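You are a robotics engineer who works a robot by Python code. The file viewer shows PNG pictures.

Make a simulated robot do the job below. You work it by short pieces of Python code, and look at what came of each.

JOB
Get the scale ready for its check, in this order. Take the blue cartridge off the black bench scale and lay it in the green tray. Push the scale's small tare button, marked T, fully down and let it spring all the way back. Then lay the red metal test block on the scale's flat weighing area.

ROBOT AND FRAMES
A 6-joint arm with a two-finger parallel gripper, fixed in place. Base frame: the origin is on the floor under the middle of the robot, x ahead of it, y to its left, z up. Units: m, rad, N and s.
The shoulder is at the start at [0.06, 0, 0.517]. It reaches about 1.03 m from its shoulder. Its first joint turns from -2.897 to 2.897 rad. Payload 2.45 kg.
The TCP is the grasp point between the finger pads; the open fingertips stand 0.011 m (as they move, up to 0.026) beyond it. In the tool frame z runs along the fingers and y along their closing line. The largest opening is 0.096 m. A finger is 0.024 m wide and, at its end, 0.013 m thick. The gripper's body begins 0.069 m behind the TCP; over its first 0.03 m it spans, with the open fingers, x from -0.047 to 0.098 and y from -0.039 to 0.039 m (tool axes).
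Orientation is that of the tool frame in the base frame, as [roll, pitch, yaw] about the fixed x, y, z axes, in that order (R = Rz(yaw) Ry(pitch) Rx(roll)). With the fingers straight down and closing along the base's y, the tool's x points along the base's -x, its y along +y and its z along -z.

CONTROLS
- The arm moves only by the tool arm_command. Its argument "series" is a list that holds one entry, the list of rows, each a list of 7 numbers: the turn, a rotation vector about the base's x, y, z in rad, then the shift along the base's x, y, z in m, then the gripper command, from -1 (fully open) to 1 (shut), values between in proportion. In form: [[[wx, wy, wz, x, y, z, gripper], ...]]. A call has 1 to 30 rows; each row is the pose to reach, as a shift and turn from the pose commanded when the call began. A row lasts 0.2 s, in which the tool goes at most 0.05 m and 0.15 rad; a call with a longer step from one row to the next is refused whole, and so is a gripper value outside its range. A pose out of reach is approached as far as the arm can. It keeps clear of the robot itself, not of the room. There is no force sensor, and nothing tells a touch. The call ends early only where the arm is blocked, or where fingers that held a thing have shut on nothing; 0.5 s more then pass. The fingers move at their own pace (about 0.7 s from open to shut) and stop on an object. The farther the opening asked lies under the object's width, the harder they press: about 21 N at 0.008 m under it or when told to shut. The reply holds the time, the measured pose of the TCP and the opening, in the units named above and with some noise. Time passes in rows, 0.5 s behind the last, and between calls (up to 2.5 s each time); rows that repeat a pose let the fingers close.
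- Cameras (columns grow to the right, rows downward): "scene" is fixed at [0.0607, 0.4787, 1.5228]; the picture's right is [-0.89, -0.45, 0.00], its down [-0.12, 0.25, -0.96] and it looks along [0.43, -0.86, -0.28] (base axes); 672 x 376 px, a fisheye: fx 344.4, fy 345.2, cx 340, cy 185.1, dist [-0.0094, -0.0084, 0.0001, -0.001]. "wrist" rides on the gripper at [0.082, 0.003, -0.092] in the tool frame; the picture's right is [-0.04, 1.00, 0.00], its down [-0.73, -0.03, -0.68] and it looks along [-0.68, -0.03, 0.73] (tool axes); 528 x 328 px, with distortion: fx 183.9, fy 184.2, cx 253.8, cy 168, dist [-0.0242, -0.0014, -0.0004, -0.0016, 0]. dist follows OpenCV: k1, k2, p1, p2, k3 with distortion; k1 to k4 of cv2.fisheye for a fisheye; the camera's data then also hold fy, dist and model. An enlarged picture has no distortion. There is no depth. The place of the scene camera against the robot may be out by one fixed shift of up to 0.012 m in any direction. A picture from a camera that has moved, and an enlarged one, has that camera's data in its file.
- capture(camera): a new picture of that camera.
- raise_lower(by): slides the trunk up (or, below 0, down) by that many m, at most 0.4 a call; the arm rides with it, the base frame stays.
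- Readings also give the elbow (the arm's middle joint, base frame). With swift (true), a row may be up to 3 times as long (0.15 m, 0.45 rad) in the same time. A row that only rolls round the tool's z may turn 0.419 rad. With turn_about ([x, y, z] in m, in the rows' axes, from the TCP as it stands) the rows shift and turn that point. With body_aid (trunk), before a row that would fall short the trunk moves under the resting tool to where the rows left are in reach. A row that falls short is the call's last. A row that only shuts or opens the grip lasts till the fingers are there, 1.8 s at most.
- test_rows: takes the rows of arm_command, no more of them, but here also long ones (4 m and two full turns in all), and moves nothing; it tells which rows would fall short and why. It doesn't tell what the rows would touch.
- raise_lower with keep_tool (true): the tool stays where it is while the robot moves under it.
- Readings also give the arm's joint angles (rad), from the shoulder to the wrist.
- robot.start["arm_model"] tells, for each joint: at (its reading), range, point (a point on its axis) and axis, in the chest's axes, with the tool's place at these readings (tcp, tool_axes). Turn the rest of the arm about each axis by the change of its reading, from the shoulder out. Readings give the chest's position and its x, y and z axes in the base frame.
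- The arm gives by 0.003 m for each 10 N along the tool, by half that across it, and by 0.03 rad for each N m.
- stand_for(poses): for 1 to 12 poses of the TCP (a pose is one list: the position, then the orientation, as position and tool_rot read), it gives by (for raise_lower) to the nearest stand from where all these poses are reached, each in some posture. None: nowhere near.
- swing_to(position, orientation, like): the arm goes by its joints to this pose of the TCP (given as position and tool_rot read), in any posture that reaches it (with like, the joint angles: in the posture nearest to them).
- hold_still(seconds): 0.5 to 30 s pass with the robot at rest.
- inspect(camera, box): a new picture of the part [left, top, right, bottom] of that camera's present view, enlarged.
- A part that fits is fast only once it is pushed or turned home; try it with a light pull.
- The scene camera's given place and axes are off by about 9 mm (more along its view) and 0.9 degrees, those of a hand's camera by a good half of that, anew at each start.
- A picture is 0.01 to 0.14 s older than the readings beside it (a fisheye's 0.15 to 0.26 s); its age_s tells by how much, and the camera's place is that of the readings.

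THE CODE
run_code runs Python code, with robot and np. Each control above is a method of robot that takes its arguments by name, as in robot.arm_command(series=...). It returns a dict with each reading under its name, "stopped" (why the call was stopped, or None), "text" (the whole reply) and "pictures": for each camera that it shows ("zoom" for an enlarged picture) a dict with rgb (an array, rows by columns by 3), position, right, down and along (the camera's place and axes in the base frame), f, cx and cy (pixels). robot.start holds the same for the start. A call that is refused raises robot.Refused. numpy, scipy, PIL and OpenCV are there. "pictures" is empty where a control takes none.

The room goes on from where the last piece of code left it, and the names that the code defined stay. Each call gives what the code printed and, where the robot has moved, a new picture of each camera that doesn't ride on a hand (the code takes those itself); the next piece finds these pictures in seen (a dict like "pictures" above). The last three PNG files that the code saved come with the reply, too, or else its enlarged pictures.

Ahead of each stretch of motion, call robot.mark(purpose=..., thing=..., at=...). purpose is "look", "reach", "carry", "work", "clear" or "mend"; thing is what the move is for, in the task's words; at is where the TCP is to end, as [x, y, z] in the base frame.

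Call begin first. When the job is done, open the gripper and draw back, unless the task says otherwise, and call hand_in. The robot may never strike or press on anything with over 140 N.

Request:
begin()

```text
The code runs in /workdir/runs/start0.
time: 0.0
position: [0.2463, 0.2435, 0.8481]
tool_rot: [-3.141, 0.0, 3.141]
finger_gap: 0.0957
joint angles: [-0.916, -0.225, 0.0, 1.534, 0.0, 1.833, 0.916]
elbow: [0.0279, -0.0418, 0.9295]
trunk travel left (down, up): [-0.052, 0.098]
chest position: [-0.0002, -0.0004, 0.5168]
chest axes: [[1.0, 0.0, 0.0], [0.0, 1.0, -0.0001], [0.0, 0.0001, 1.0]]
at 0 s; pictures: scene
```

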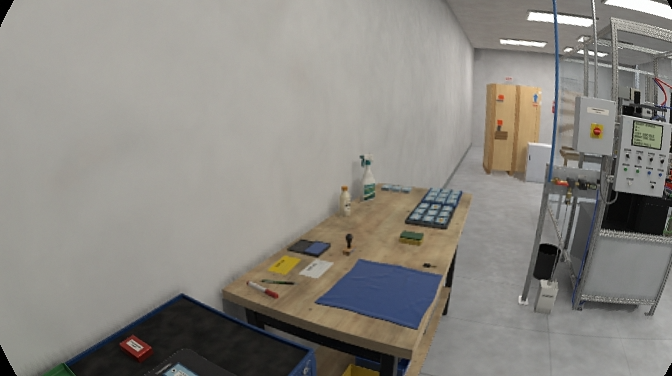

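```python
print(robot.start.keys())
print(robot.start['arm_model'])
print(robot.start['text'])
from PIL import Image
w=robot.capture(camera='wrist')
p=w['pictures']['wrist']
print({k:v for k,v in p.items() if k!='rgb'})
Image.fromarray(p['rgb']).resize((1584,984),Image.BICUBIC).save('w0.png')
W0=p
s=robot.inspect(camera='scene',box=[20,260,330,376])
print({k:v for k,v in s['pictures']['zoom'].items() if k!='rgb'})
Image.fromarray(s['pictures']['zoom']['rgb']).save('s0.png')
print(s['text'])
```

```text
dict_keys(['stopped', 'text', 'time', 'position', 'tool_rot', 'finger_gap', 'joint angles', 'elbow', 'trunk travel left (down, up)', 'chest position', 'chest axes', 'pictures', 'arm_model'])
{'at': [-0.91577, -0.22497, 0.0, 1.53449, 0.0, 1.83207, 0.91577], 'range': [[-2.86234, 2.86234], [-1.46608, 2.05949], [0.0, 0.0], [0.03491, 2.56563], [-2.86234, 2.86234], [-2.00713, 2.00713], [-3.00197, 3.00197]], 'point': [[0.06, 0.0, -0.1749], [0.06, -0.0001, 0.0001], [0.043, -0.0222, 0.1217], [0.0272, -0.0428, 0.4145], [0.0933, 0.0432, 0.485], [0.2469, 0.2432, 0.5524], [0.2469, 0.2432, 0.4824]], 'axis': [[0.0, 0.0001, -1.0], [-0.7931, 0.6091, 0.0001], [0.0, 0.0, 0.0], [-0.7931, 0.6091, 0.0001], [0.5884, 0.7661, 0.2584], [-0.7931, 0.6091, 0.0001], [0.0, 0.0001, -1.0]], 'slides': [False, False, False, False, False, False, False], 'tcp': [0.2469, 0.2432, 0.3308], 'tool_axes': [[-1.0, -0.0001, 0.0], [-0.0001, 1.0, 0.0001], [0.0, 0.0001, -1.0]]}
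time: 0.0
position: [0.2463, 0.2435, 0.8481]
tool_rot: [-3.141, 0.0, 3.141]
finger_gap: 0.0957
joint angles: [-0.916, -0.225, 0.0, 1.534, 0.0, 1.833, 0.916]
elbow: [0.0279, -0.0418, 0.9295]
trunk travel left (down, up): [-0.052, 0.098]
chest position: [-0.0002, -0.0004, 0.5168]
chest axes: [[1.0, 0.0, 0.0], [0.0, 1.0, -0.0001], [0.0, 0.0001, 1.0]]
{'position': array([0.1653, 0.2469, 0.9386]), 'right': array([ 4.060e-02,  9.992e-01, -1.000e-04]), 'down': array([ 0.7334, -0.0298,  0.6792]), 'along': array([ 0.6786, -0.0276, -0.734 ]), 'f': 183.9, 'cx': 253.8, 'cy': 168.0, 'fy': 184.2, 'dist': array([-0.0242, -0.0014, -0.0004, -0.0016,  0.    ]), 'model': 'radial', 'age_s': 0.135}
{'position': array([0.0607, 0.4787, 1.5228]), 'right': array([-0.8935, -0.449 ,  0.    ]), 'down': array([-0.125 ,  0.2487, -0.9605]), 'along': array([ 0.4313, -0.8582, -0.2784]), 'f': 394.2, 'cx': 683.5, 'cy': 88.9, 'age_s': 0.255}
1.14 times; it has an f, cx and cy of its own
at 0 s; pictures: w0.png, s0.png
```

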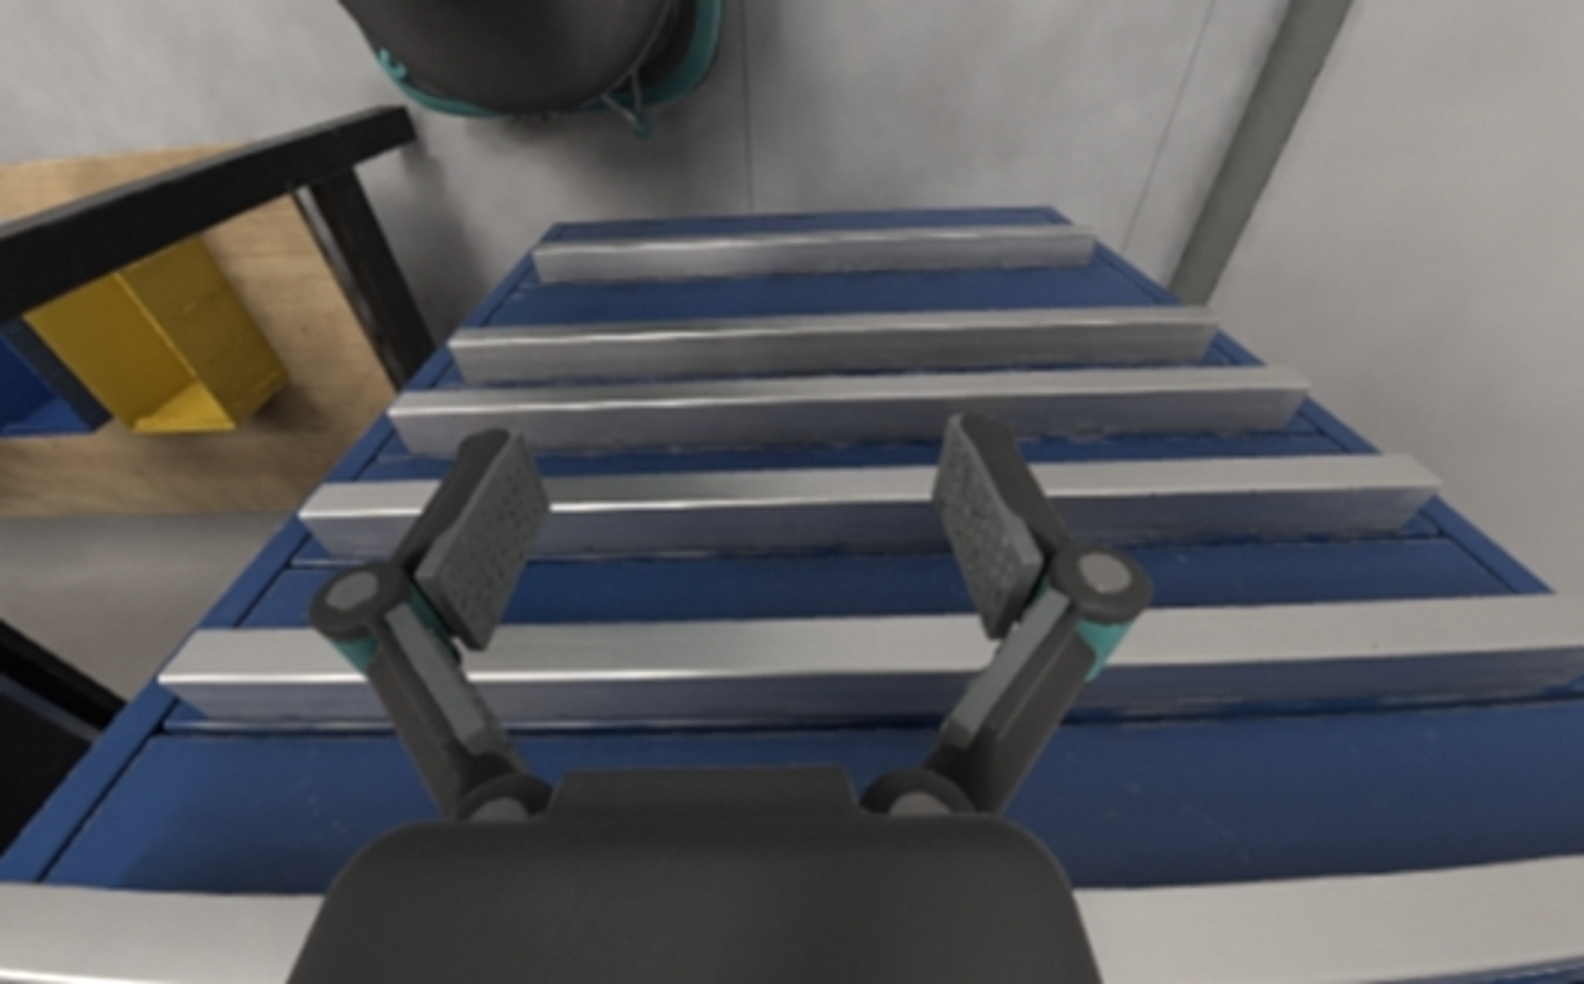

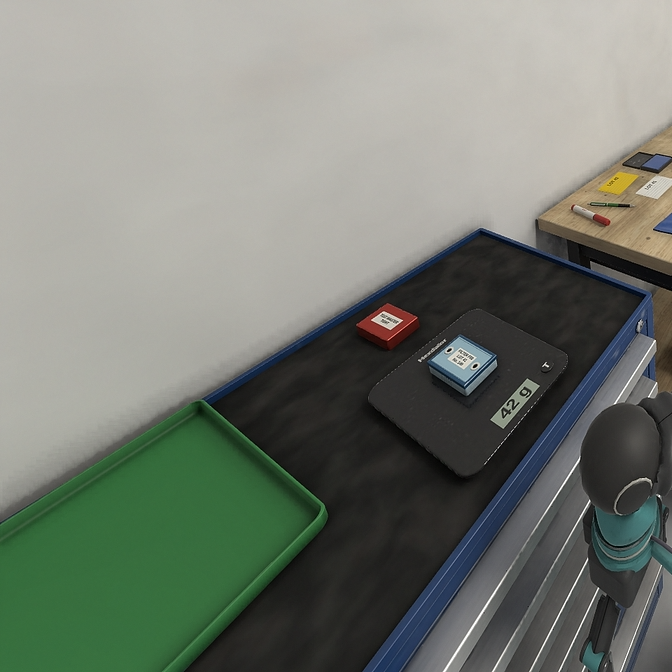

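```python
S0=s['pictures']['zoom']
def zoom(cam,box,name):
    r=robot.inspect(camera=cam,box=box); p=r['pictures']['zoom']
    print(name,r['text'],p['rgb'].shape,p['f'],p['cx'],p['cy'])
    Image.fromarray(p['rgb']).save(name); return p
for b,n in (([130,335,230,376],'s1.png'),([110,325,170,370],'s2.png'),([130,340,260,440],'s3.png')):
    try: globals()[n[:2].upper()]=zoom('scene',b,n)
    except Exception as e: print(e)
```

```text
s1.png 4.27 times; it has an f, cx and cy of its own (672, 672, 3) 1470.3 1195.4 -562.1
s2.png 5.73 times; it has an f, cx and cy of its own (672, 672, 3) 1973.9 1812.1 -859.1
440 is not a number from 0 to 376
at 0 s; pictures: s1.png, s2.png
```

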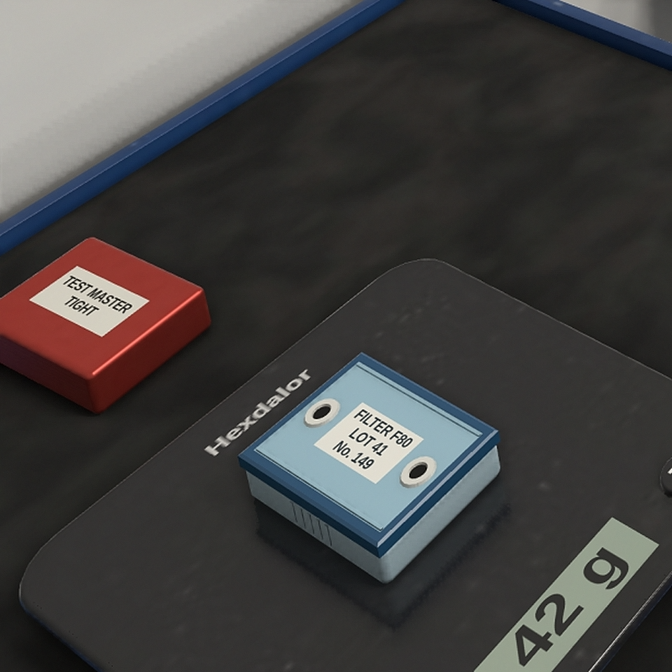

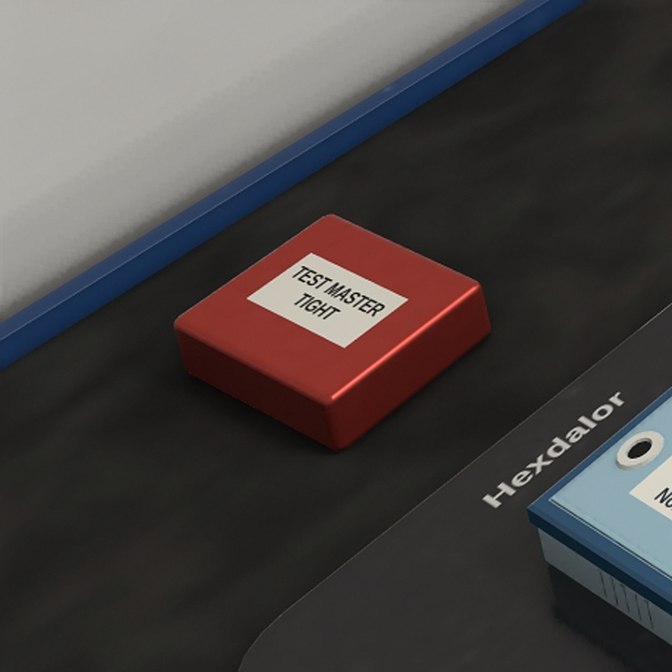

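```python
import cv2
def ray(p,u,v):
    if 'dist' in p and p.get('dist') is not None:
        K=np.array([[p['f'],0,p['cx']],[0,p['fy'],p['cy']],[0,0,1]])
        pt=np.array([[[u,v]]],float)
        if p['model']=='radial': x,y=cv2.undistortPoints(pt,K,np.array(p['dist']))[0,0]
        else: x,y=cv2.fisheye.undistortPoints(pt,K,np.array(p['dist']))[0,0]
    else: x,y=(u-p['cx'])/p['f'],(v-p['cy'])/p['f']
    d=x*p['right']+y*p['down']+p['along']
    return np.array(p['position']),d/np.linalg.norm(d)
def hit(p,u,v,val,ax=2):
    o,d=ray(p,u,v); return o+d*(val-o[ax])/d[ax]
def tri(*rs):
    A=np.zeros((3,3));b=np.zeros(3)
    for o,d in rs:
        M=np.eye(3)-np.outer(d,d);A+=M;b+=M@o
    X=np.linalg.solve(A,b)
    return X,[round(float(np.linalg.norm(np.cross(X-o,d))),4) for o,d in rs]
def proj(p,X):
    X=np.array(X)-p['position']; z=X@p['along']
    return np.array([p['cx']+p['f']*(X@p['right'])/z,p['cy']+p['f']*(X@p['down'])/z])
np.set_printoptions(precision=4,suppress=True)
print(hit(W0,553/3,224/3,0),hit(W0,1051/3,207/3,0))
S3=zoom('scene',[170,370,340,376],'s3.png')
S4=zoom('scene',[0,370,400,376],'s4.png')
S5=zoom('scene',[100,372,290,376],'s5.png')
```

```text
[ 0.4158 -0.0938  0.    ] [0.4201 0.6909 0.    ]
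s3.png 3.16 times; it has an f, cx and cy of its own (672, 672, 3) 1089.1 671.8 -365.1
s4.png 0.83 times; it has an f, cx and cy of its own (672, 672, 3) 286.9 615.1 56.6
s5.png 2.36 times; it has an f, cx and cy of its own (672, 672, 3) 812.1 804.6 -230.7
at 0 s; pictures: s3.png, s4.png, s5.png
```

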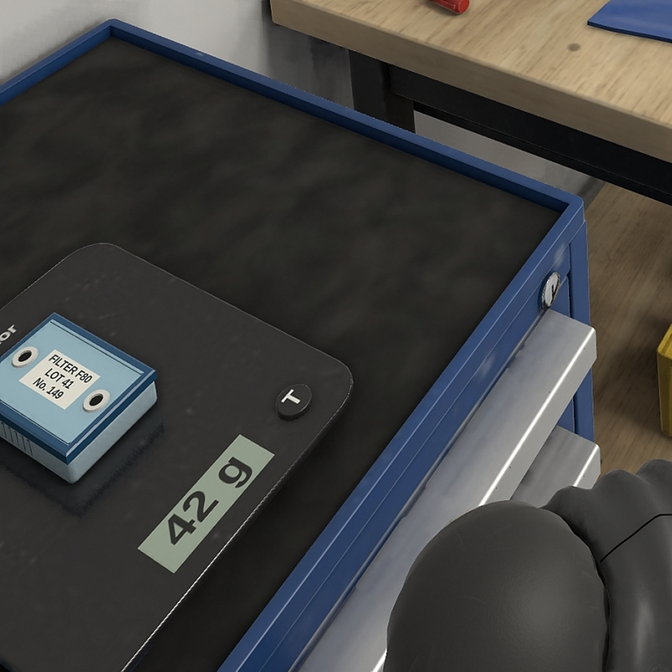

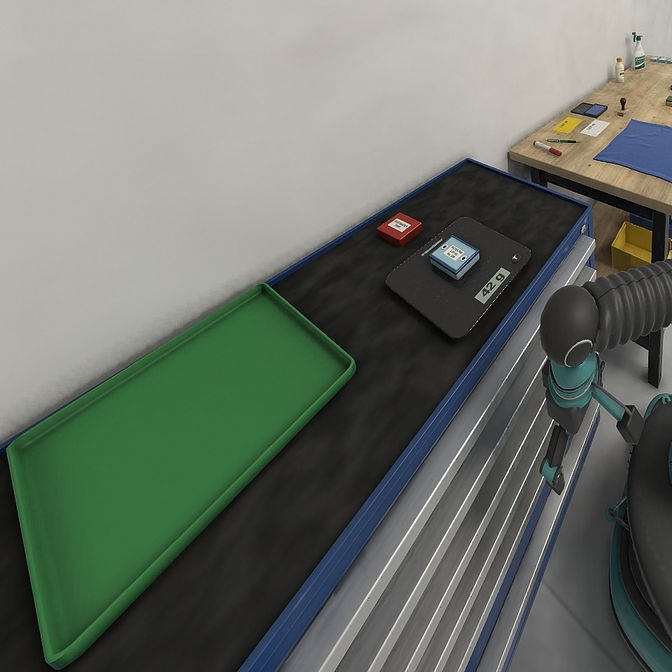

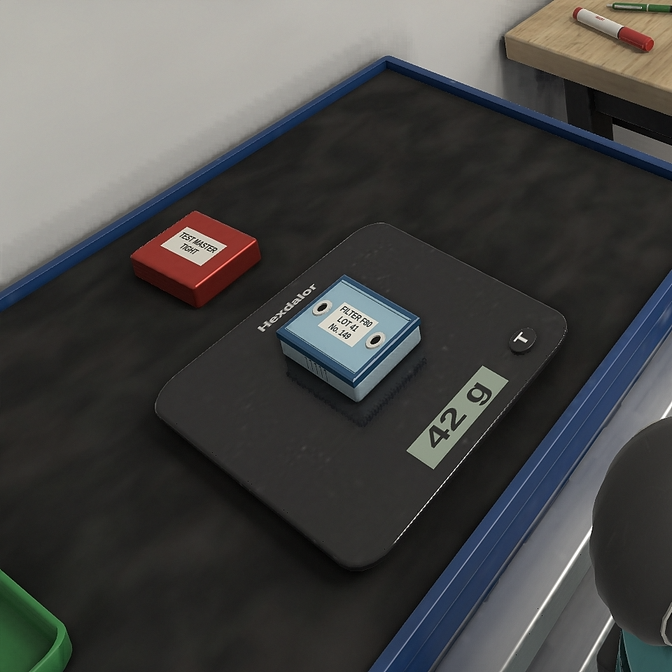

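```python
for x in (0.36,0.38,0.40,0.416):
    print(x,hit(S3,582,200,x,0),hit(S4,240,670,x,0),hit(W0,553/3,224/3,x,0))
# handle's end, top drawer & second
print(hit(S3,596,330,0.36,0))
for z in (0.95,0.98,1.01):
    print('z',z)
    print(' cab',[hit(S4,*q,z) for q in ((467,158),(591,204),(240,670),(0,447))])
    print(' tray',[hit(S4,*q,z) for q in ((264,283),(357,365),(52,668),(7,447))])
    print(' cart',[hit(S1,*q,z+0.03) for q in ((361,352),(499,432),(379,547),(238,456))])
    print(' red',[hit(S2,*q,z) for q in ((329,212),(483,284),(331,404),(172,322))])
    print(' T',hit(S3,293,399,z))
Z1=zoom('wrist',[0,100,200,328],'z1.png')
Z2=zoom('scene',[280,370,370,376],'z2.png')
Z3=zoom('scene',[130,370,480,376],'z3.png')
```

```text
0.36 [0.36   0.008  0.9946] [0.36   0.5372 0.9989] [ 0.36   -0.0179  0.2092]
0.38 [ 0.38   -0.0234  0.9593] [0.38   0.5411 0.9639] [ 0.38   -0.0451  0.1342]
0.4 [ 0.4    -0.0549  0.924 ] [0.4    0.5451 0.9289] [ 0.4    -0.0723  0.0593]
0.416 [ 0.416  -0.0801  0.8957] [0.416  0.5482 0.9009] [ 0.416  -0.094  -0.0006]
[ 0.36   -0.0047  0.8779]
z 0.95
 cab [array([ 0.8472, -0.0205,  0.95  ]), array([ 0.3888, -0.0354,  0.95  ]), array([0.3879, 0.5427, 0.95  ]), array([0.8472, 0.6387, 0.95  ])]
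 tray [array([0.8489, 0.4165, 0.95  ]), array([0.5417, 0.397 , 0.95  ]), array([0.5333, 0.6149, 0.95  ]), array([0.8393, 0.6347, 0.95  ])]
 cart [array([0.5943, 0.2005, 0.98  ]), array([0.5112, 0.1994, 0.98  ]), array([0.5116, 0.2507, 0.98  ]), array([0.5938, 0.2522, 0.98  ])]
 red [array([0.802 , 0.2023, 0.95  ]), array([0.7199, 0.1961, 0.95  ]), array([0.7161, 0.2464, 0.95  ]), array([0.7985, 0.2529, 0.95  ])]
 T [0.4543 0.1614 0.95  ]
z 0.98
 cab [array([0.806 , 0.0056, 0.98  ]), array([ 0.3716, -0.0084,  0.98  ]), array([0.3708, 0.5393, 0.98  ]), array([0.806 , 0.6303, 0.98  ])]
 tray [array([0.8076, 0.4198, 0.98  ]), array([0.5165, 0.4013, 0.98  ]), array([0.5086, 0.6078, 0.98  ]), array([0.7985, 0.6266, 0.98  ])]
 cart [array([0.5648, 0.2159, 1.01  ]), array([0.4863, 0.2149, 1.01  ]), array([0.4867, 0.2633, 1.01  ]), array([0.5643, 0.2648, 1.01  ])]
 red [array([0.7632, 0.2167, 0.98  ]), array([0.6854, 0.2109, 0.98  ]), array([0.6817, 0.2586, 0.98  ]), array([0.7599, 0.2647, 0.98  ])]
 T [0.4337 0.178  0.98  ]
z 1.01
 cab [array([0.7648, 0.0318, 1.01  ]), array([0.3544, 0.0185, 1.01  ]), array([0.3537, 0.536 , 1.01  ]), array([0.7648, 0.6219, 1.01  ])]
 tray [array([0.7663, 0.423 , 1.01  ]), array([0.4913, 0.4056, 1.01  ]), array([0.4838, 0.6007, 1.01  ]), array([0.7577, 0.6184, 1.01  ])]
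 cart [array([0.5353, 0.2312, 1.04  ]), array([0.4614, 0.2303, 1.04  ]), array([0.4618, 0.2759, 1.04  ]), array([0.5348, 0.2773, 1.04  ])]
 red [array([0.7243, 0.2312, 1.01  ]), array([0.6509, 0.2257, 1.01  ]), array([0.6474, 0.2707, 1.01  ]), array([0.7212, 0.2765, 1.01  ])]
 T [0.4131 0.1946 1.01  ]
z1.png 1.33 times; it has an f, cx and cy of its own (328, 528, 3) 244.4 420.3 95.4
z2.png 6.60 times; it has an f, cx and cy of its own (672, 672, 3) 2272.1 449.5 -1060.0
z3.png 1.50 times; it has an f, cx and cy of its own (672, 672, 3) 515.8 419.3 -8.7
at 0 s; pictures: z1.png, z2.png, z3.png
```

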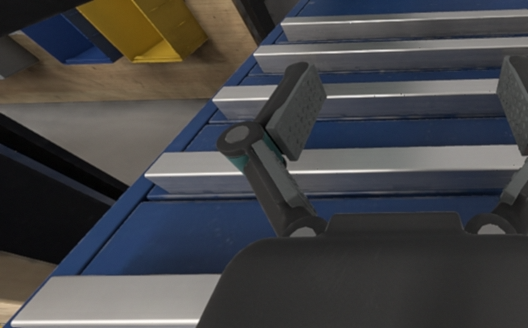

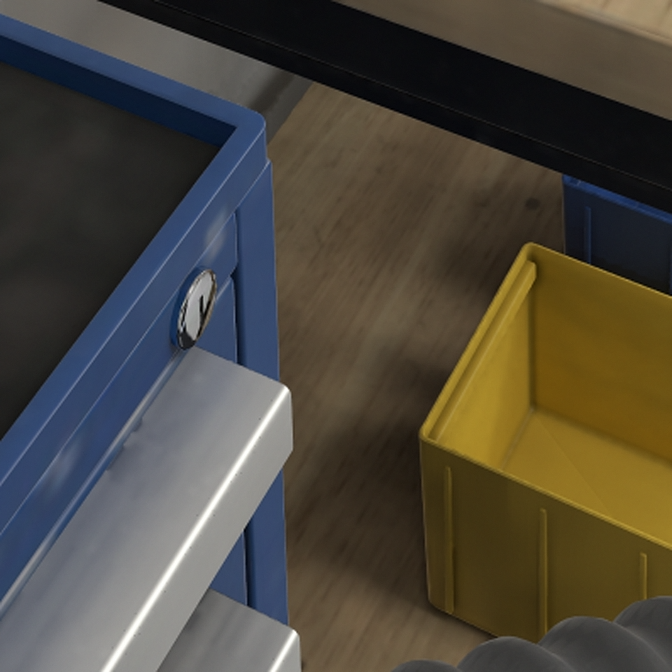

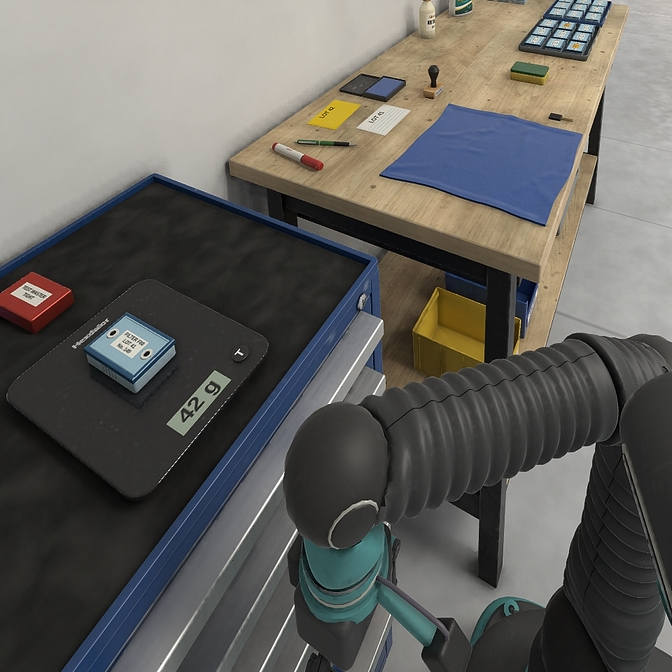

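```python
print(tri(ray(Z2,292,445),ray(Z1,51,277)))
print(tri(ray(Z2,288,390),ray(Z1,8,325)))
print(tri(ray(Z2,297,631),ray(Z1,145,175)))
print(tri(ray(Z2,420,436),ray(W0,133/3,431/3)))
# cabinet's side edge seen by wrist camera
for q in ((0,855),(300,520),(450,340),(553,224)):
    print([hit(W0,q[0]/3,q[1]/3,x,0) for x in (0.38,0.39,0.40)])
for x in (0.38,0.39,0.40): print(hit(Z2,272,170,x,0),hit(Z2,285,620,x,0),hit(Z2,262,115,x,0))
from scipy.spatial.transform import Rotation as Rot
def rpy(R): return list(Rot.from_matrix(R).as_euler('xyz'))
R0=np.diag([-1.,1,-1])
for z in (0.96,1.0,1.05,1.1):
    print(z,robot.stand_for(poses=[[0.56,0.22,z]+rpy(R0),[0.77,0.22,z]+rpy(R0),[0.68,0.5,z]+rpy(R0)])['text'])
```

```text
(array([0.334 , 0.0286, 0.9057]), [0.0048, 0.0048])
(array([0.3347, 0.0284, 0.926 ]), [0.0051, 0.0051])
(array([0.3294, 0.0359, 0.8438]), [0.0048, 0.0048])
(array([ 0.3935, -0.2084,  0.6219]), [0.0243, 0.0243])
[array([ 0.38  , -0.0456,  0.887 ]), array([ 0.39  , -0.0592,  0.8846]), array([ 0.4   , -0.0728,  0.8822])]
[array([ 0.38  , -0.0356,  0.7085]), array([ 0.39  , -0.0487,  0.6978]), array([ 0.4   , -0.0619,  0.6871])]
[array([ 0.38  , -0.0419,  0.4774]), array([ 0.39  , -0.0553,  0.4559]), array([ 0.4   , -0.0688,  0.4344])]
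[array([ 0.38  , -0.0451,  0.1342]), array([ 0.39  , -0.0587,  0.0968]), array([ 0.4   , -0.0723,  0.0593])]
[ 0.38   -0.0285  0.9347] [ 0.38   -0.0291  0.7406] [ 0.38   -0.0234  0.9608]
[ 0.39   -0.0444  0.9162] [ 0.39   -0.045   0.7161] [ 0.39   -0.0391  0.9432]
[ 0.4    -0.0603  0.8978] [ 0.4    -0.0609  0.6916] [ 0.4    -0.0549  0.9256]
0.96 by: None
1.0 by: None
1.05 by: None
1.1 by: None
at 0 s; pictures: scene
```

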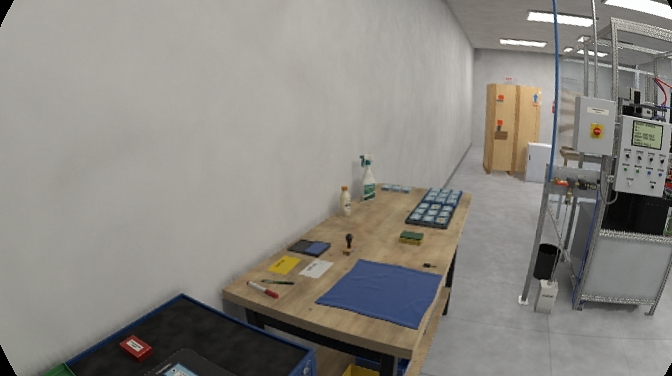

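```python
from scipy.optimize import least_squares
AM=robot.start['arm_model']; AT=np.array(AM['at']); RNG=np.array(AM['range'])
CH0=np.array(robot.start['chest position'])
def fk(q,ch=CH0,pts=False):
    R=np.eye(3);t=np.zeros(3);P=[]
    for i in range(7):
        a=np.array(AM['axis'][i]);p=np.array(AM['point'][i])
        P.append(R@p+t+ch)
        if np.linalg.norm(a)<0.5: continue
        Ri=Rot.from_rotvec(a/np.linalg.norm(a)*(q[i]-AT[i])).as_matrix()
        t=R@(p-Ri@p)+t;R=R@Ri
    out=(R@np.array(AM['tcp'])+t+ch,R@np.array(AM['tool_axes']).T)
    return out+(P,) if pts else out
IDX=[0,1,3,4,5,6]
def ik(p,R,q0,ch=CH0):
    def mk(x):
        q=np.zeros(7);q[IDX]=x;return q
    def f(x):
        pp,RR=fk(mk(x),ch);return np.r_[pp-p,0.3*Rot.from_matrix(RR@R.T).as_rotvec()]
    r=least_squares(f,np.clip(np.array(q0)[IDX],RNG[IDX,0]+1e-3,RNG[IDX,1]-1e-3),bounds=(RNG[IDX,0],RNG[IDX,1]))
    return mk(r.x),np.linalg.norm(r.fun)
def ori(tilt,yaw=0,roll=0):
    # tilt: fingers lean forward from straight down; yaw: about base z; roll: about tool z (deg)
    return (Rot.from_euler('z',yaw,degrees=True)*Rot.from_euler('y',-tilt,degrees=True)).as_matrix()@R0@Rot.from_euler('z',roll,degrees=True).as_matrix()
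for up in (0,0.095):
  ch=CH0+[0,0,up]
  for n,p,yaw in (('cart',[0.505,0.25,1.025],0),('cart+',[0.505,0.25,1.09],0),('red',[0.69,0.25,1.0],4),('red+',[0.69,0.25,1.05],4),('T',[0.41,0.197,1.03],0),('T+',[0.41,0.197,1.07],0),('tray',[0.58,0.5,1.01],0),('tray',[0.58,0.5,1.01],30),('tray+',[0.58,0.5,1.07],30)):
    for tilt in range(0,80,2):
        q,e=ik(np.array(p),ori(tilt,yaw),[-0.5,0.2,0,0.8,0,1.7,0.5],ch)
        if e<1e-4: print(up,n,yaw,tilt,q);break
```

```text
0 cart 0 34 [-0.6623  0.3858  0.      0.3053 -0.3773  1.9368  0.4331]
0 cart+ 0 52 [-0.747   0.2834  0.      0.4082 -0.5687  1.6765  0.4508]
0 red 4 54 [-0.4853  0.4795  0.      0.4467 -0.343   1.33    0.3386]
0 red+ 4 64 [-0.5016  0.4672  0.      0.408  -0.4126  1.2179  0.3494]
0 T 0 26 [-0.6629  0.0988  0.      0.6766 -0.2989  1.9823  0.4893]
0 T+ 0 34 [-0.7178  0.1531  0.      0.4876 -0.4158  1.9964  0.4463]
0 tray 0 76 [-1.0233  0.6501  0.      0.3546 -1.0502  1.2698  0.855 ]
0 tray 30 62 [-0.8542  0.5523  0.      0.3696 -0.3154  1.1792  0.2836]
0 tray+ 30 74 [-0.8651  0.5626  0.      0.2871 -0.3805  1.0493  0.2943]
0.095 cart 0 12 [-0.5605  0.3466  0.      0.6163 -0.1218  1.9978  0.5   ]
0.095 cart+ 0 26 [-0.6239  0.3951  0.      0.353  -0.2857  2.0008  0.4524]
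0.095 red 4 34 [-0.4454  0.6023  0.      0.3624 -0.2069  1.6156  0.3066]
0.095 red+ 4 44 [-0.4661  0.5513  0.      0.3702 -0.2724  1.4953  0.3134]
0.095 T 0 6 [-0.5433  0.0708  0.      0.9773 -0.0597  2.0031  0.516 ]
0.095 T+ 0 14 [-0.5876  0.0781  0.      0.8524 -0.1483  2.0023  0.5114]
0.095 tray 0 54 [-0.9729  0.7309  0.      0.2554 -0.7339  1.5153  0.762 ]
0.095 tray 30 44 [-0.8306  0.6073  0.      0.4009 -0.215   1.3935  0.2627]
0.095 tray+ 30 56 [-0.8471  0.5357  0.      0.4526 -0.2852  1.2146  0.2872]
at 0 s; pictures: none, as the robot has not moved
```

```python
from scipy.interpolate import CubicSpline, PchipInterpolator
def show(r):
    print({k:r[k] for k in ('stopped','time','position','tool_rot','finger_gap','joint angles','trunk travel left (down, up)') if k in r})
def plan(keys,vmax=0.035,wmax=0.135,nmin=2,ease=True):
    # keys: rows of [x,y,z,tilt,yaw,roll,grip]; smooth path through them, sampled in rows
    K=np.array(keys,float)
    def dist(a,b): 
        return max(np.linalg.norm(a[:3]-b[:3])/vmax,Rot.from_matrix(ori(*a[3:6])@ori(*b[3:6]).T).magnitude()/wmax,1e-6)
    t=np.r_[0,np.cumsum([dist(a,b) for a,b in zip(K[:-1],K[1:])])]
    sp=PchipInterpolator(t,K); tt=np.linspace(0,t[-1],200); D=sp(tt)
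    s=np.r_[0,np.cumsum([dist(a,b) for a,b in zip(D[:-1],D[1:])])]
    n=max(nmin,int(np.ceil(s[-1]+(1.3 if ease else 0))))
    w=np.ones(n)
    if ease and n>=3: w[0]=0.5;w[-1]=0.4;w[-2]=0.8
    u=np.cumsum(w)/w.sum()*s[-1]
    return sp(np.interp(u,s,tt))
def torows(path,cur):
    Rc=ori(*cur[3:6]);rows=[];prev=np.zeros(3)
    for k in path:
        rv=Rot.from_matrix(ori(*k[3:6])@Rc.T).as_rotvec()
        a=np.linalg.norm(rv)
        if a>2.5:
            alt=rv/a*(a-2*np.pi)
            if np.linalg.norm(alt-prev)<np.linalg.norm(rv-prev): rv=alt
        prev=rv
        rows.append([float(x) for x in np.r_[rv,np.array(k[:3])-cur[:3],np.clip(k[6],-1,1)]])
    return rows
def go(path):
    global CUR,LAST
    r=robot.arm_command(series=[torows(path,CUR)]); CUR=np.array(path[-1],float); LAST=r; show(r)
    print('err',np.array(r['position'])-CUR[:3],Rot.from_matrix(Rot.from_euler('xyz',r['tool_rot']).as_matrix()@ori(*CUR[3:6]).T).as_rotvec())
    return r
robot.mark(purpose='reach',thing='blue cartridge',at=[0.49,0.25,1.04])
r=robot.raise_lower(by=0.095); show(r)
CUR=np.r_[r['position'],0,0,0,-1]
pathA=plan([CUR,[0.255,0.245,1.03,12,0,-60,-1],[0.31,0.248,1.11,32,0,-125,-1],[0.41,0.25,1.14,48,0,-180,-1]],wmax=0.145)
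print(len(pathA))
print(robot.test_rows(series=[torows(pathA,CUR)])['text'])
q=np.array(r['joint angles']);CH=np.array(r['chest position'])
for k in pathA[::2]:
    q,e=ik(k[:3],ori(*k[3:6]),q,CH);print(k[:6],q,round(e,4))
```

```text
{'stopped': None, 'time': 1.7, 'position': [0.2461, 0.2435, 0.942], 'tool_rot': [-3.141, 0.0, 3.141], 'finger_gap': 0.0957, 'joint angles': [-0.916, -0.225, 0.0, 1.536, 0.0, 1.831, 0.916], 'trunk travel left (down, up)': [-0.147, 0.003]}
24
every row is in reach
[ 0.2462  0.2436  0.9484  0.6268  0.     -4.0601] [-0.9261 -0.2227  0.      1.5154 -0.0091  1.8424  0.8529] 0.0
[  0.2473   0.2439   0.9732   3.4201   0.     -20.2532] [-0.9524 -0.2104  0.      1.4355 -0.0511  1.8815  0.5826] 0.0
[  0.2498   0.2443   0.9971   6.6286   0.     -36.3692] [-0.9807 -0.1954  0.      1.356  -0.1021  1.9148  0.3084] 0.0
[  0.2532   0.2448   1.0197  10.1964   0.     -52.4097] [-1.0111 -0.1788  0.      1.2789 -0.1617  1.9419  0.0301] 0.0
[  0.258    0.2453   1.0414  14.1609   0.     -68.3559] [-1.0423 -0.1607  0.      1.2044 -0.2306  1.9618 -0.2534] 0.0
[  0.2679   0.246    1.0634  18.8345   0.     -84.109 ] [-1.0665 -0.1377  0.      1.128  -0.3119  1.9701 -0.5497] 0.0
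[  0.282    0.2468   1.0841  23.9114   0.     -99.7377] [-1.0808 -0.1137  0.      1.0588 -0.3972  1.9615 -0.8565] 0.0
[   0.2989    0.2476    1.1016   29.0144    0.     -115.358 ] [-1.0846 -0.0939  0.      1.0084 -0.4764  1.9327 -1.1669] 0.0
[   0.3176    0.2482    1.1145   33.81      0.     -131.0751] [-1.0764 -0.0817  0.      0.9848 -0.5408  1.8831 -1.4747] 0.0
[   0.3422    0.2489    1.1252   38.4557    0.     -146.8374] [-1.0467 -0.0683  0.      0.9706 -0.5882  1.8144 -1.7873] 0.0
[   0.3723    0.2494    1.1338   43.0357    0.     -162.619 ] [-0.9989 -0.0524  0.      0.9642 -0.62    1.727  -2.1   ] 0.0
[   0.4029    0.2499    1.1392   47.103     0.     -176.8382] [-0.9467 -0.0374  0.      0.9686 -0.6382  1.6337 -2.3757] 0.0
at 2 s; pictures: scene
```

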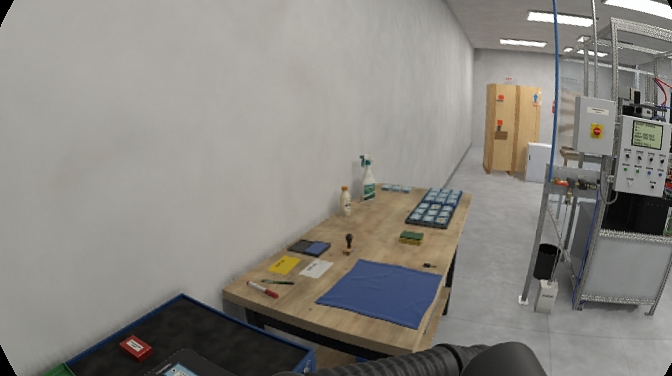

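```python
r=go(pathA)
def wcap(name):
    r=robot.capture(camera='wrist');p=r['pictures']['wrist']
    Image.fromarray(p['rgb']).resize((1584,984),Image.BICUBIC).save(name);print(p['position'],p['along'],p['right']);return p
WA=wcap('wa.png')
SA=zoom('scene',[60,370,400,376],'sa.png')
```

```text
{'stopped': None, 'time': 6.9, 'position': [0.4117, 0.2496, 1.1395], 'tool_rot': [3.132, -0.836, 0.007], 'finger_gap': 0.0957, 'joint angles': [-0.932, -0.03, 0.0, 0.962, -0.639, 1.618, -2.445], 'trunk travel left (down, up)': [-0.147, 0.003]}
err [ 0.0017 -0.0004 -0.0005] [-0.0064  0.0017 -0.0001]
[0.3962 0.2496 1.2622] [ 0.0904  0.0219 -0.9957] [-0.026  -0.9994 -0.0244]
sa.png 1.31 times; it has an f, cx and cy of its own (672, 672, 3) 450.4 582.7 1.7
at 7 s; pictures: scene, wa.png, sa.png
```

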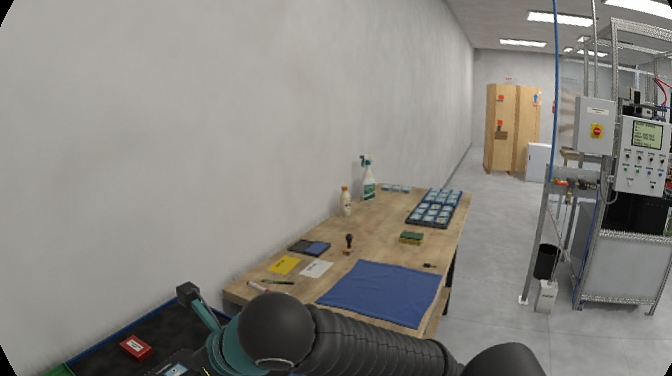

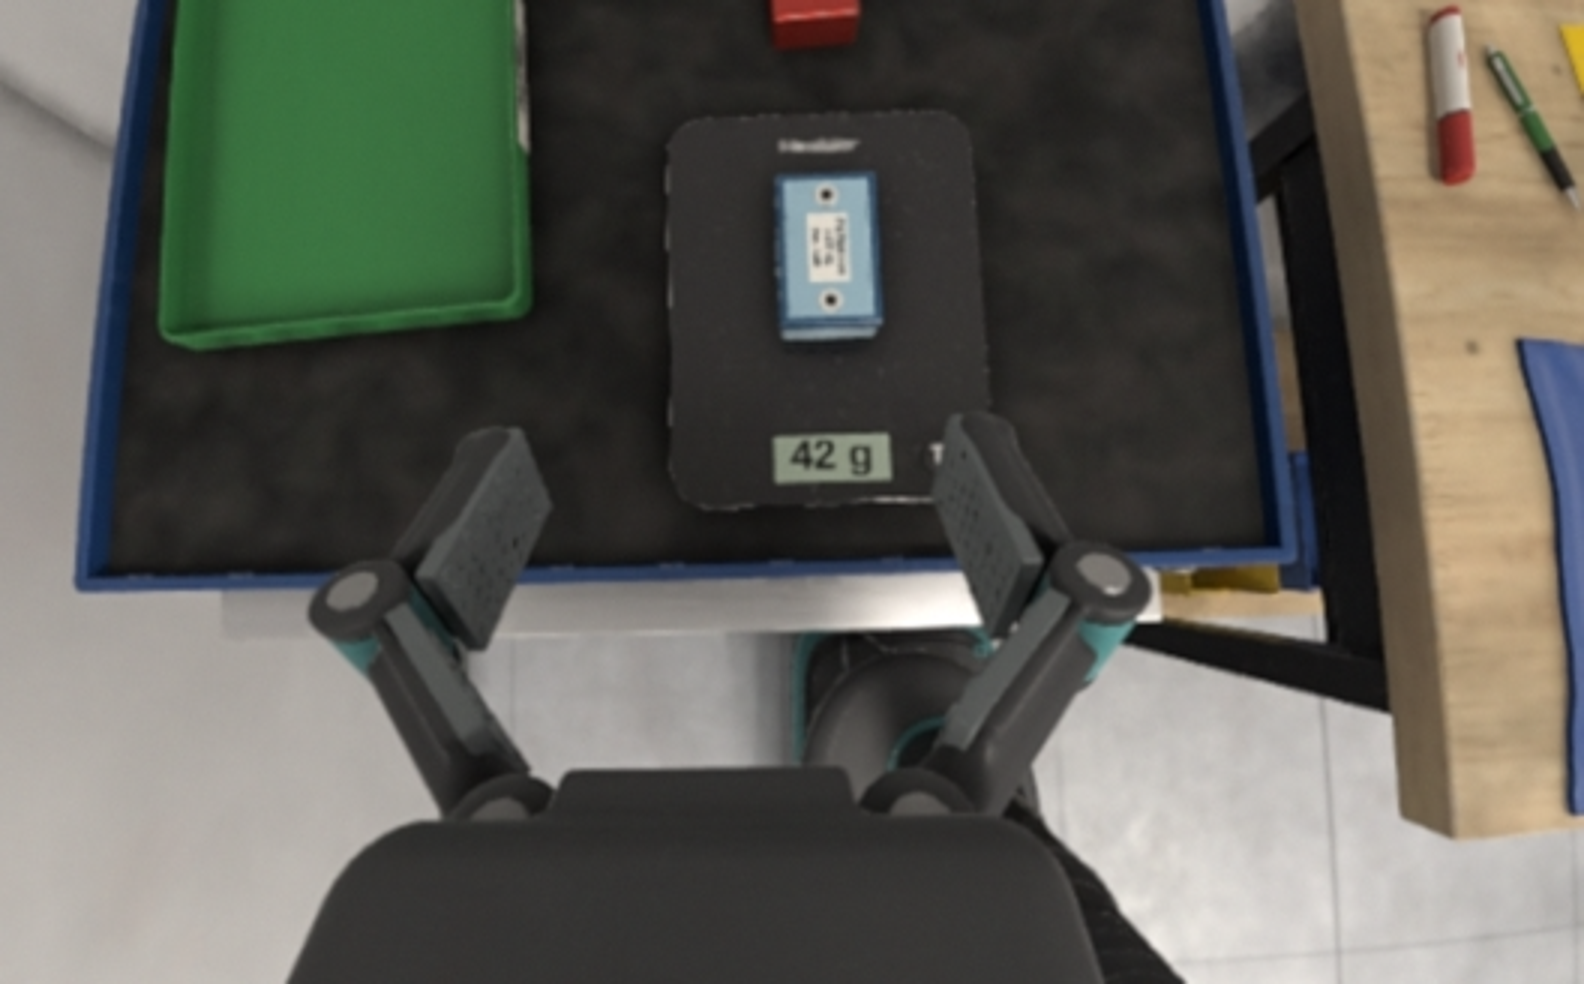

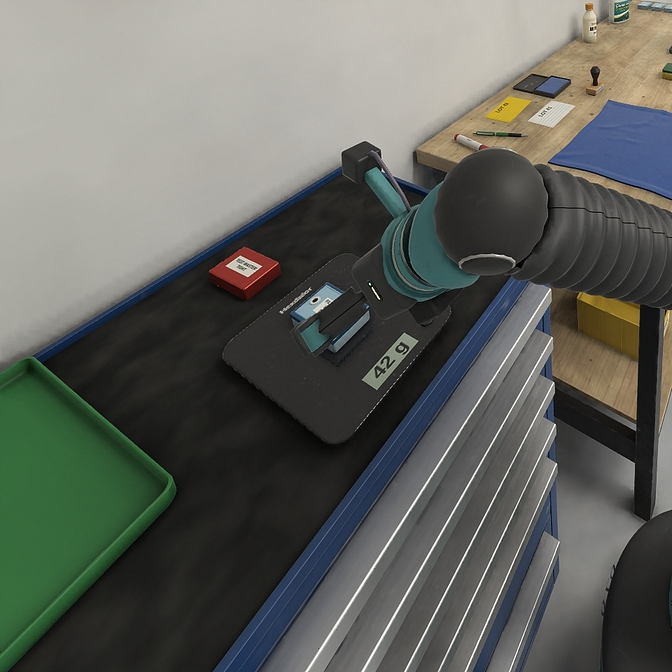

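```python
def zoom2(cam,box,name,k=2):
    r=robot.inspect(camera=cam,box=box); p=r['pictures']['zoom']
    print(name,r['text'][:12],p['rgb'].shape)
    h,w=p['rgb'].shape[:2]
    Image.fromarray(p['rgb']).resize((w*k,h*k),Image.BICUBIC).save(name); return p
def r2(p,u,v,k=2): return ray(p,(u+0.5)/k-0.5,(v+0.5)/k-0.5)
A1=zoom2('wrist',[226,52,326,118],'a1.png')
A2=zoom2('wrist',[245,125,345,185],'a2.png')
A3=zoom2('wrist',[222,0,322,60],'a3.png')
```

```text
a1.png 4.86 times;  (328, 528, 3)
a2.png 5.24 times;  (328, 528, 3)
a3.png 5.15 times;  (328, 528, 3)
at 7 s; pictures: a1.png, a2.png, a3.png
```

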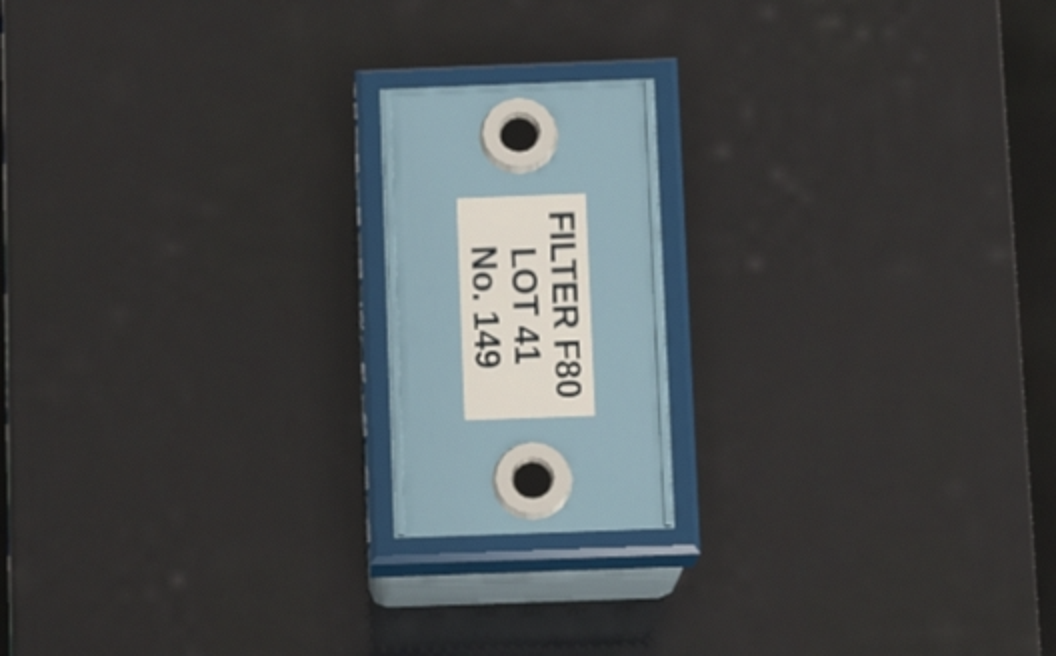

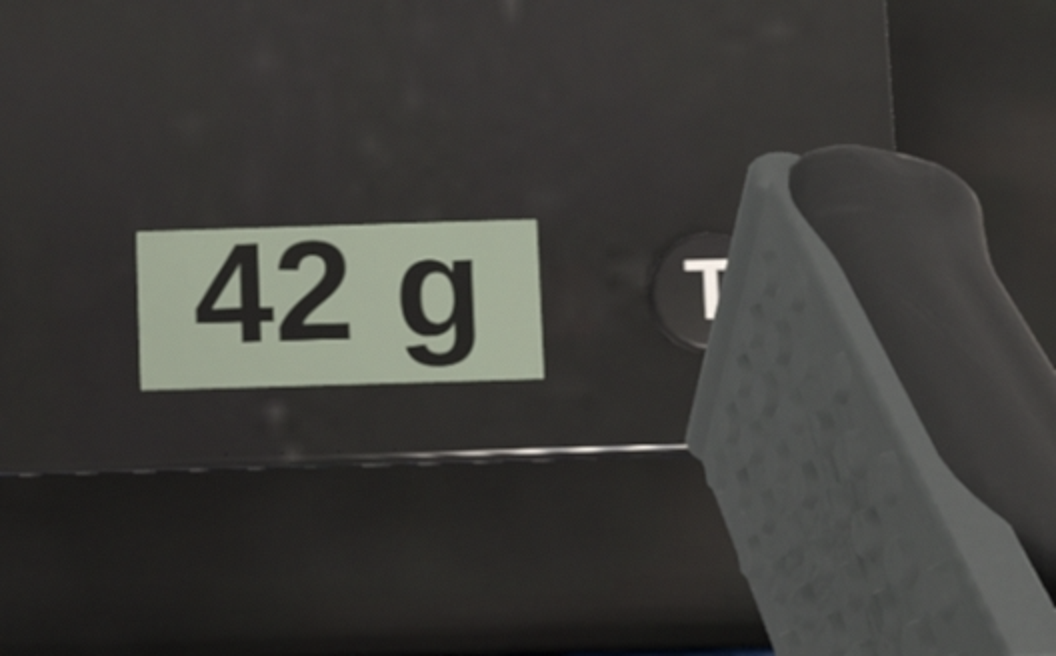

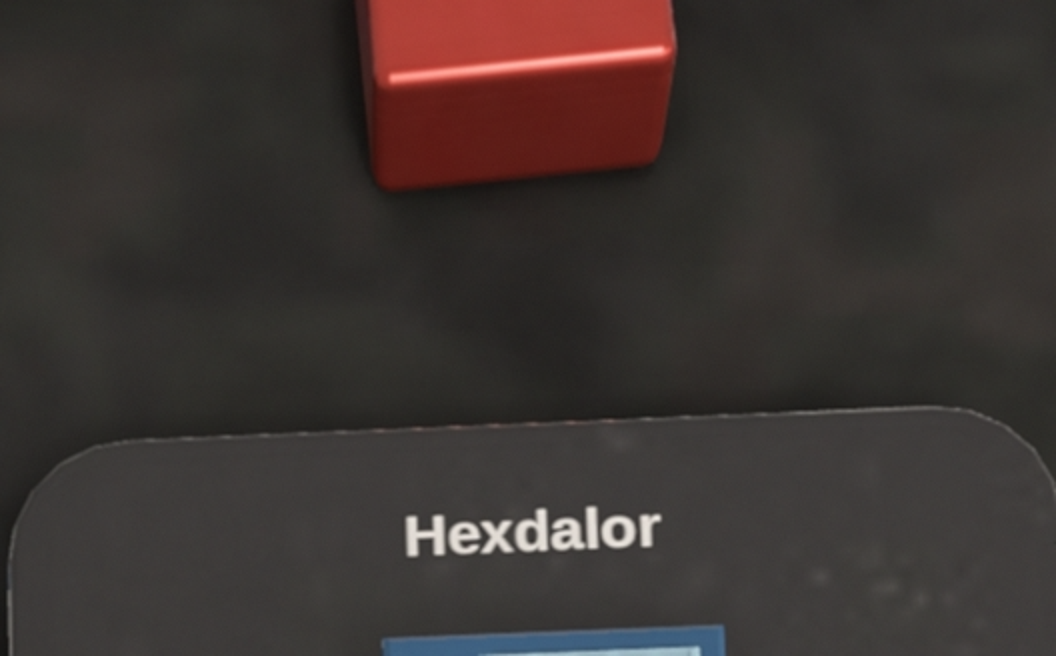

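```python
OBS={} # name -> list of (picture, u, v, scale, camera)
def add(n,p,u,v,k,c): OBS.setdefault(n,[]).append((p,u,v,k,c))
for n,s_,a_ in (('c_fr',(361,352),(677,58)),('c_nr',(499,432),(700,549)),('c_nl',(379,547),(371,562)),('c_fl',(238,456),(356,71)),
  ('port_f',(321,411),(519,133)),('port_n',(418,470),(533,479)),
  ('l_fr',(360,402),(585,193)),('l_nr',(424,440),(595,415)),('l_nl',(376,484),(465,420)),('l_fl',(312,444),(457,198))):
    add(n,S1,*s_,1,'s');add(n,A1,*a_,2,'w')
for n,s_,a_ in (('d_fr',(240,434),(537,219)),('d_nr',(275,455),(544,378)),('d_nl',(174,573),(141,390)),('d_fl',(138,548),(136,232))):
    add(n,S3,*s_,1,'s');add(n,A2,*a_,2,'w')
add('T',S3,293,399,1,'s');add('T',A2,710,288,2,'w')
add('r_nlb',S2,337,451,1,'s');add('r_nlb',A3,382,190,2,'w')
add('r_nrb',S2,491,330,1,'s');add('r_nrb',A3,657,163,2,'w')
add('r_nl',S2,331,403,1,'s');add('r_nl',A3,381,83,2,'w')
add('cab_nr',S3,581,198,1,'s');add('cab_nr',WA,1296,560,3,'w')
add('tray_nr',S0,326,507,1,'s');add('tray_nr',WA,527,311,3,'w')
for n,o in OBS.items(): print(n,*tri(*[r2(p,u,v,k) for p,u,v,k,c in o]))
```

```text
c_fr [0.628  0.1822 0.9449] [0.0007, 0.0007]
c_nr [0.5276 0.1866 0.9584] [0.0023, 0.0023]
c_nl [0.5245 0.2432 0.9634] [0.001, 0.001]
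c_fl [0.6192 0.242  0.955 ] [0.0007, 0.0007]
port_f [0.6076 0.2132 0.9542] [0.0004, 0.0004]
port_n [0.5394 0.2151 0.9622] [0.0017, 0.0017]
l_fr [0.5973 0.202  0.9529] [0.0012, 0.0012]
l_nr [0.553  0.2031 0.9575] [0.0017, 0.0017]
l_nl [0.5513 0.2259 0.9601] [0.0011, 0.0011]
l_fl [0.5946 0.2252 0.9561] [0.0006, 0.0006]
d_fr [0.465  0.1849 0.9479] [0.0031, 0.0031]
d_nr [0.4382 0.1856 0.9502] [0.0033, 0.0033]
d_nl [0.4379 0.25   0.9508] [0.0022, 0.0022]
d_fl [0.4644 0.2497 0.9486] [0.0019, 0.0019]
T [0.4518 0.1591 0.9522] [0.0035, 0.0035]
r_nlb [0.7477 0.2382 0.9073] [0.0029, 0.0029]
r_nrb [0.762  0.1804 0.8965] [0.0028, 0.0028]
r_nl [0.7422 0.2386 0.9329] [0.0041, 0.0041]
cab_nr [ 0.3848 -0.0326  0.957 ] [0.0045, 0.0045]
tray_nr [0.5466 0.3952 0.9509] [0.0026, 0.0026]
at 7 s; pictures: none, as the robot has not moved
```

```python
add('h1b',Z2,292,445,1,'s');add('h1b',Z1,51,277,1,'w')
add('h1t',Z2,288,390,1,'s');add('h1t',Z1,8,325,1,'w');add('h1t',WA,1162,621,3,'w')
add('h2t',Z2,297,631,1,'s');add('h2t',Z1,145,175,1,'w')
SIG={'cab_nr':3,'tray_nr':5,'h1b':3,'h1t':3,'h2t':3,'r_nlb':3,'r_nrb':3,'r_nl':3,'T':2}
PLANES=[['c_fr','c_nr','c_nl','c_fl'],['l_fr','l_nr','l_nl','l_fl'],['port_f','port_n'],['d_fr','d_nr','d_nl','d_fl']]
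def camR(p): return np.c_[p['right'],p['down'],p['along']]
def ba(extra=None,verbose=True):
    global CAL,PTS,VERR
    names=[n for n in OBS if len(OBS[n])>1]
    views=sorted({round(float(p['position'][0]),2).__repr__()+round(float(p['position'][2]),2).__repr__() for n in names for p,u,v,k,c in OBS[n] if c=='w'})
    X0=np.array([tri(*[r2(p,u,v,k) for p,u,v,k,c in OBS[n]])[0] for n in names])
    L=[]
    for i,n in enumerate(names):
        for p,u,v,k,c in OBS[n]:
            o,d=r2(p,u,v,k);Rc=camR(p);L.append((i,o,Rc,Rc.T@d,0 if c=='s' else 1,0.0012*SIG.get(n,1)))
    I=np.array([l[0] for l in L]);O=np.array([l[1] for l in L]);RC=np.array([l[2] for l in L]);DC=np.array([l[3] for l in L]);C=np.array([l[4] for l in L]);SG=np.array([l[5] for l in L])
    def f(x):
        cal=x[:12].reshape(2,6);X=x[12:].reshape(-1,3)
        dR=Rot.from_rotvec(cal[:,3:]).as_matrix()
        o=O+np.einsum('nij,nj->ni',RC,cal[C,:3]);d=np.einsum('nij,njk,nk->ni',RC,dR[C],DC)
        v=X[I]-o;v/=np.linalg.norm(v,axis=1)[:,None]
        res=[(np.cross(v,d)/SG[:,None]).ravel(),cal[0,:3]/0.008,cal[0,3:]/0.01,cal[1,:3]/0.003,cal[1,3:]/0.0055]
        for pl in PLANES:
            z=np.array([X[names.index(n),2] for n in pl if n in names]);res.append((z-z.mean())/0.0003)
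        if extra: res.append(extra(cal,dict(zip(names,X))))
        return np.concatenate(res)
    r=least_squares(f,np.r_[np.zeros(12),X0.ravel()],x_scale=0.01)
    sd=np.sqrt(np.diag(np.linalg.inv(r.jac.T@r.jac)))
    CAL=r.x[:12].reshape(2,6);PTS=dict(zip(names,r.x[12:].reshape(-1,3)))
    print('chi2',2*r.cost,'n',2*len(L)-3*len(names));print(CAL);print(sd[:12].reshape(2,6))
    if verbose:
        for i,n in enumerate(names): print(n,PTS[n],sd[12+3*i:15+3*i])
def cr(p,u,v,k,c):
    o,d=r2(p,u,v,k);Rc=camR(p);cal=CAL[0 if c=='s' else 1]
    return o+Rc@cal[:3],Rc@Rot.from_rotvec(cal[3:]).as_matrix()@Rc.T@d
def ch(p,u,v,k,c,z):
    o,d=cr(p,u,v,k,c);return o+d*(z-o[2])/d[2]
ba()
```

```text
chi2 12.22532920535822 n 25
[[ 0.0007  0.0005  0.0093  0.0112  0.0055  0.0029]
 [ 0.0025  0.0017 -0.0001 -0.0019  0.0064 -0.0001]]
[[0.0048 0.0054 0.0057 0.0068 0.006  0.0058]
 [0.0023 0.0026 0.0028 0.0051 0.0043 0.0049]]
c_fr [0.5921 0.1873 0.9899] [0.0055 0.0027 0.0056]
c_nr [0.5102 0.1873 0.9899] [0.0042 0.0026 0.0056]
c_nl [0.5099 0.2388 0.9899] [0.0042 0.0022 0.0056]
c_fl [0.5918 0.2389 0.9899] [0.0055 0.0023 0.0056]
port_f [0.5786 0.2134 0.9924] [0.0054 0.0025 0.0058]
port_n [0.5214 0.2133 0.9924] [0.0044 0.0024 0.0058]
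l_fr [0.5692 0.2032 0.9909] [0.0052 0.0025 0.0057]
l_nr [0.5322 0.203  0.9909] [0.0046 0.0025 0.0057]
l_nl [0.5321 0.2235 0.9909] [0.0046 0.0023 0.0057]
l_fl [0.5691 0.2235 0.9909] [0.0052 0.0024 0.0057]
d_fr [0.456  0.1829 0.9717] [0.0035 0.0025 0.0052]
d_nr [0.4316 0.183  0.9717] [0.0033 0.0025 0.0052]
d_nl [0.4315 0.244  0.9717] [0.0032 0.0021 0.0052]
d_fl [0.4558 0.244  0.9717] [0.0035 0.0021 0.0052]
T [0.4442 0.1579 0.9738] [0.0036 0.0031 0.0065]
r_nlb [0.7079 0.2354 0.9478] [0.0133 0.0032 0.0125]
r_nrb [0.7103 0.186  0.9483] [0.0165 0.0049 0.0156]
r_nl [0.704  0.2359 0.9707] [0.0132 0.0031 0.0118]
cab_nr [ 0.3828 -0.0359  0.9665] [0.0035 0.0072 0.0075]
tray_nr [0.5333 0.3805 0.97  ] [0.0061 0.0041 0.009 ]
h1b [0.3442 0.0133 0.9043] [0.0046 0.006  0.004 ]
h1t [0.3461 0.012  0.9256] [0.0031 0.0041 0.0037]
h2t [0.3428 0.0169 0.8362] [0.0057 0.0076 0.0061]
at 7 s; pictures: none, as the robot has not moved
```

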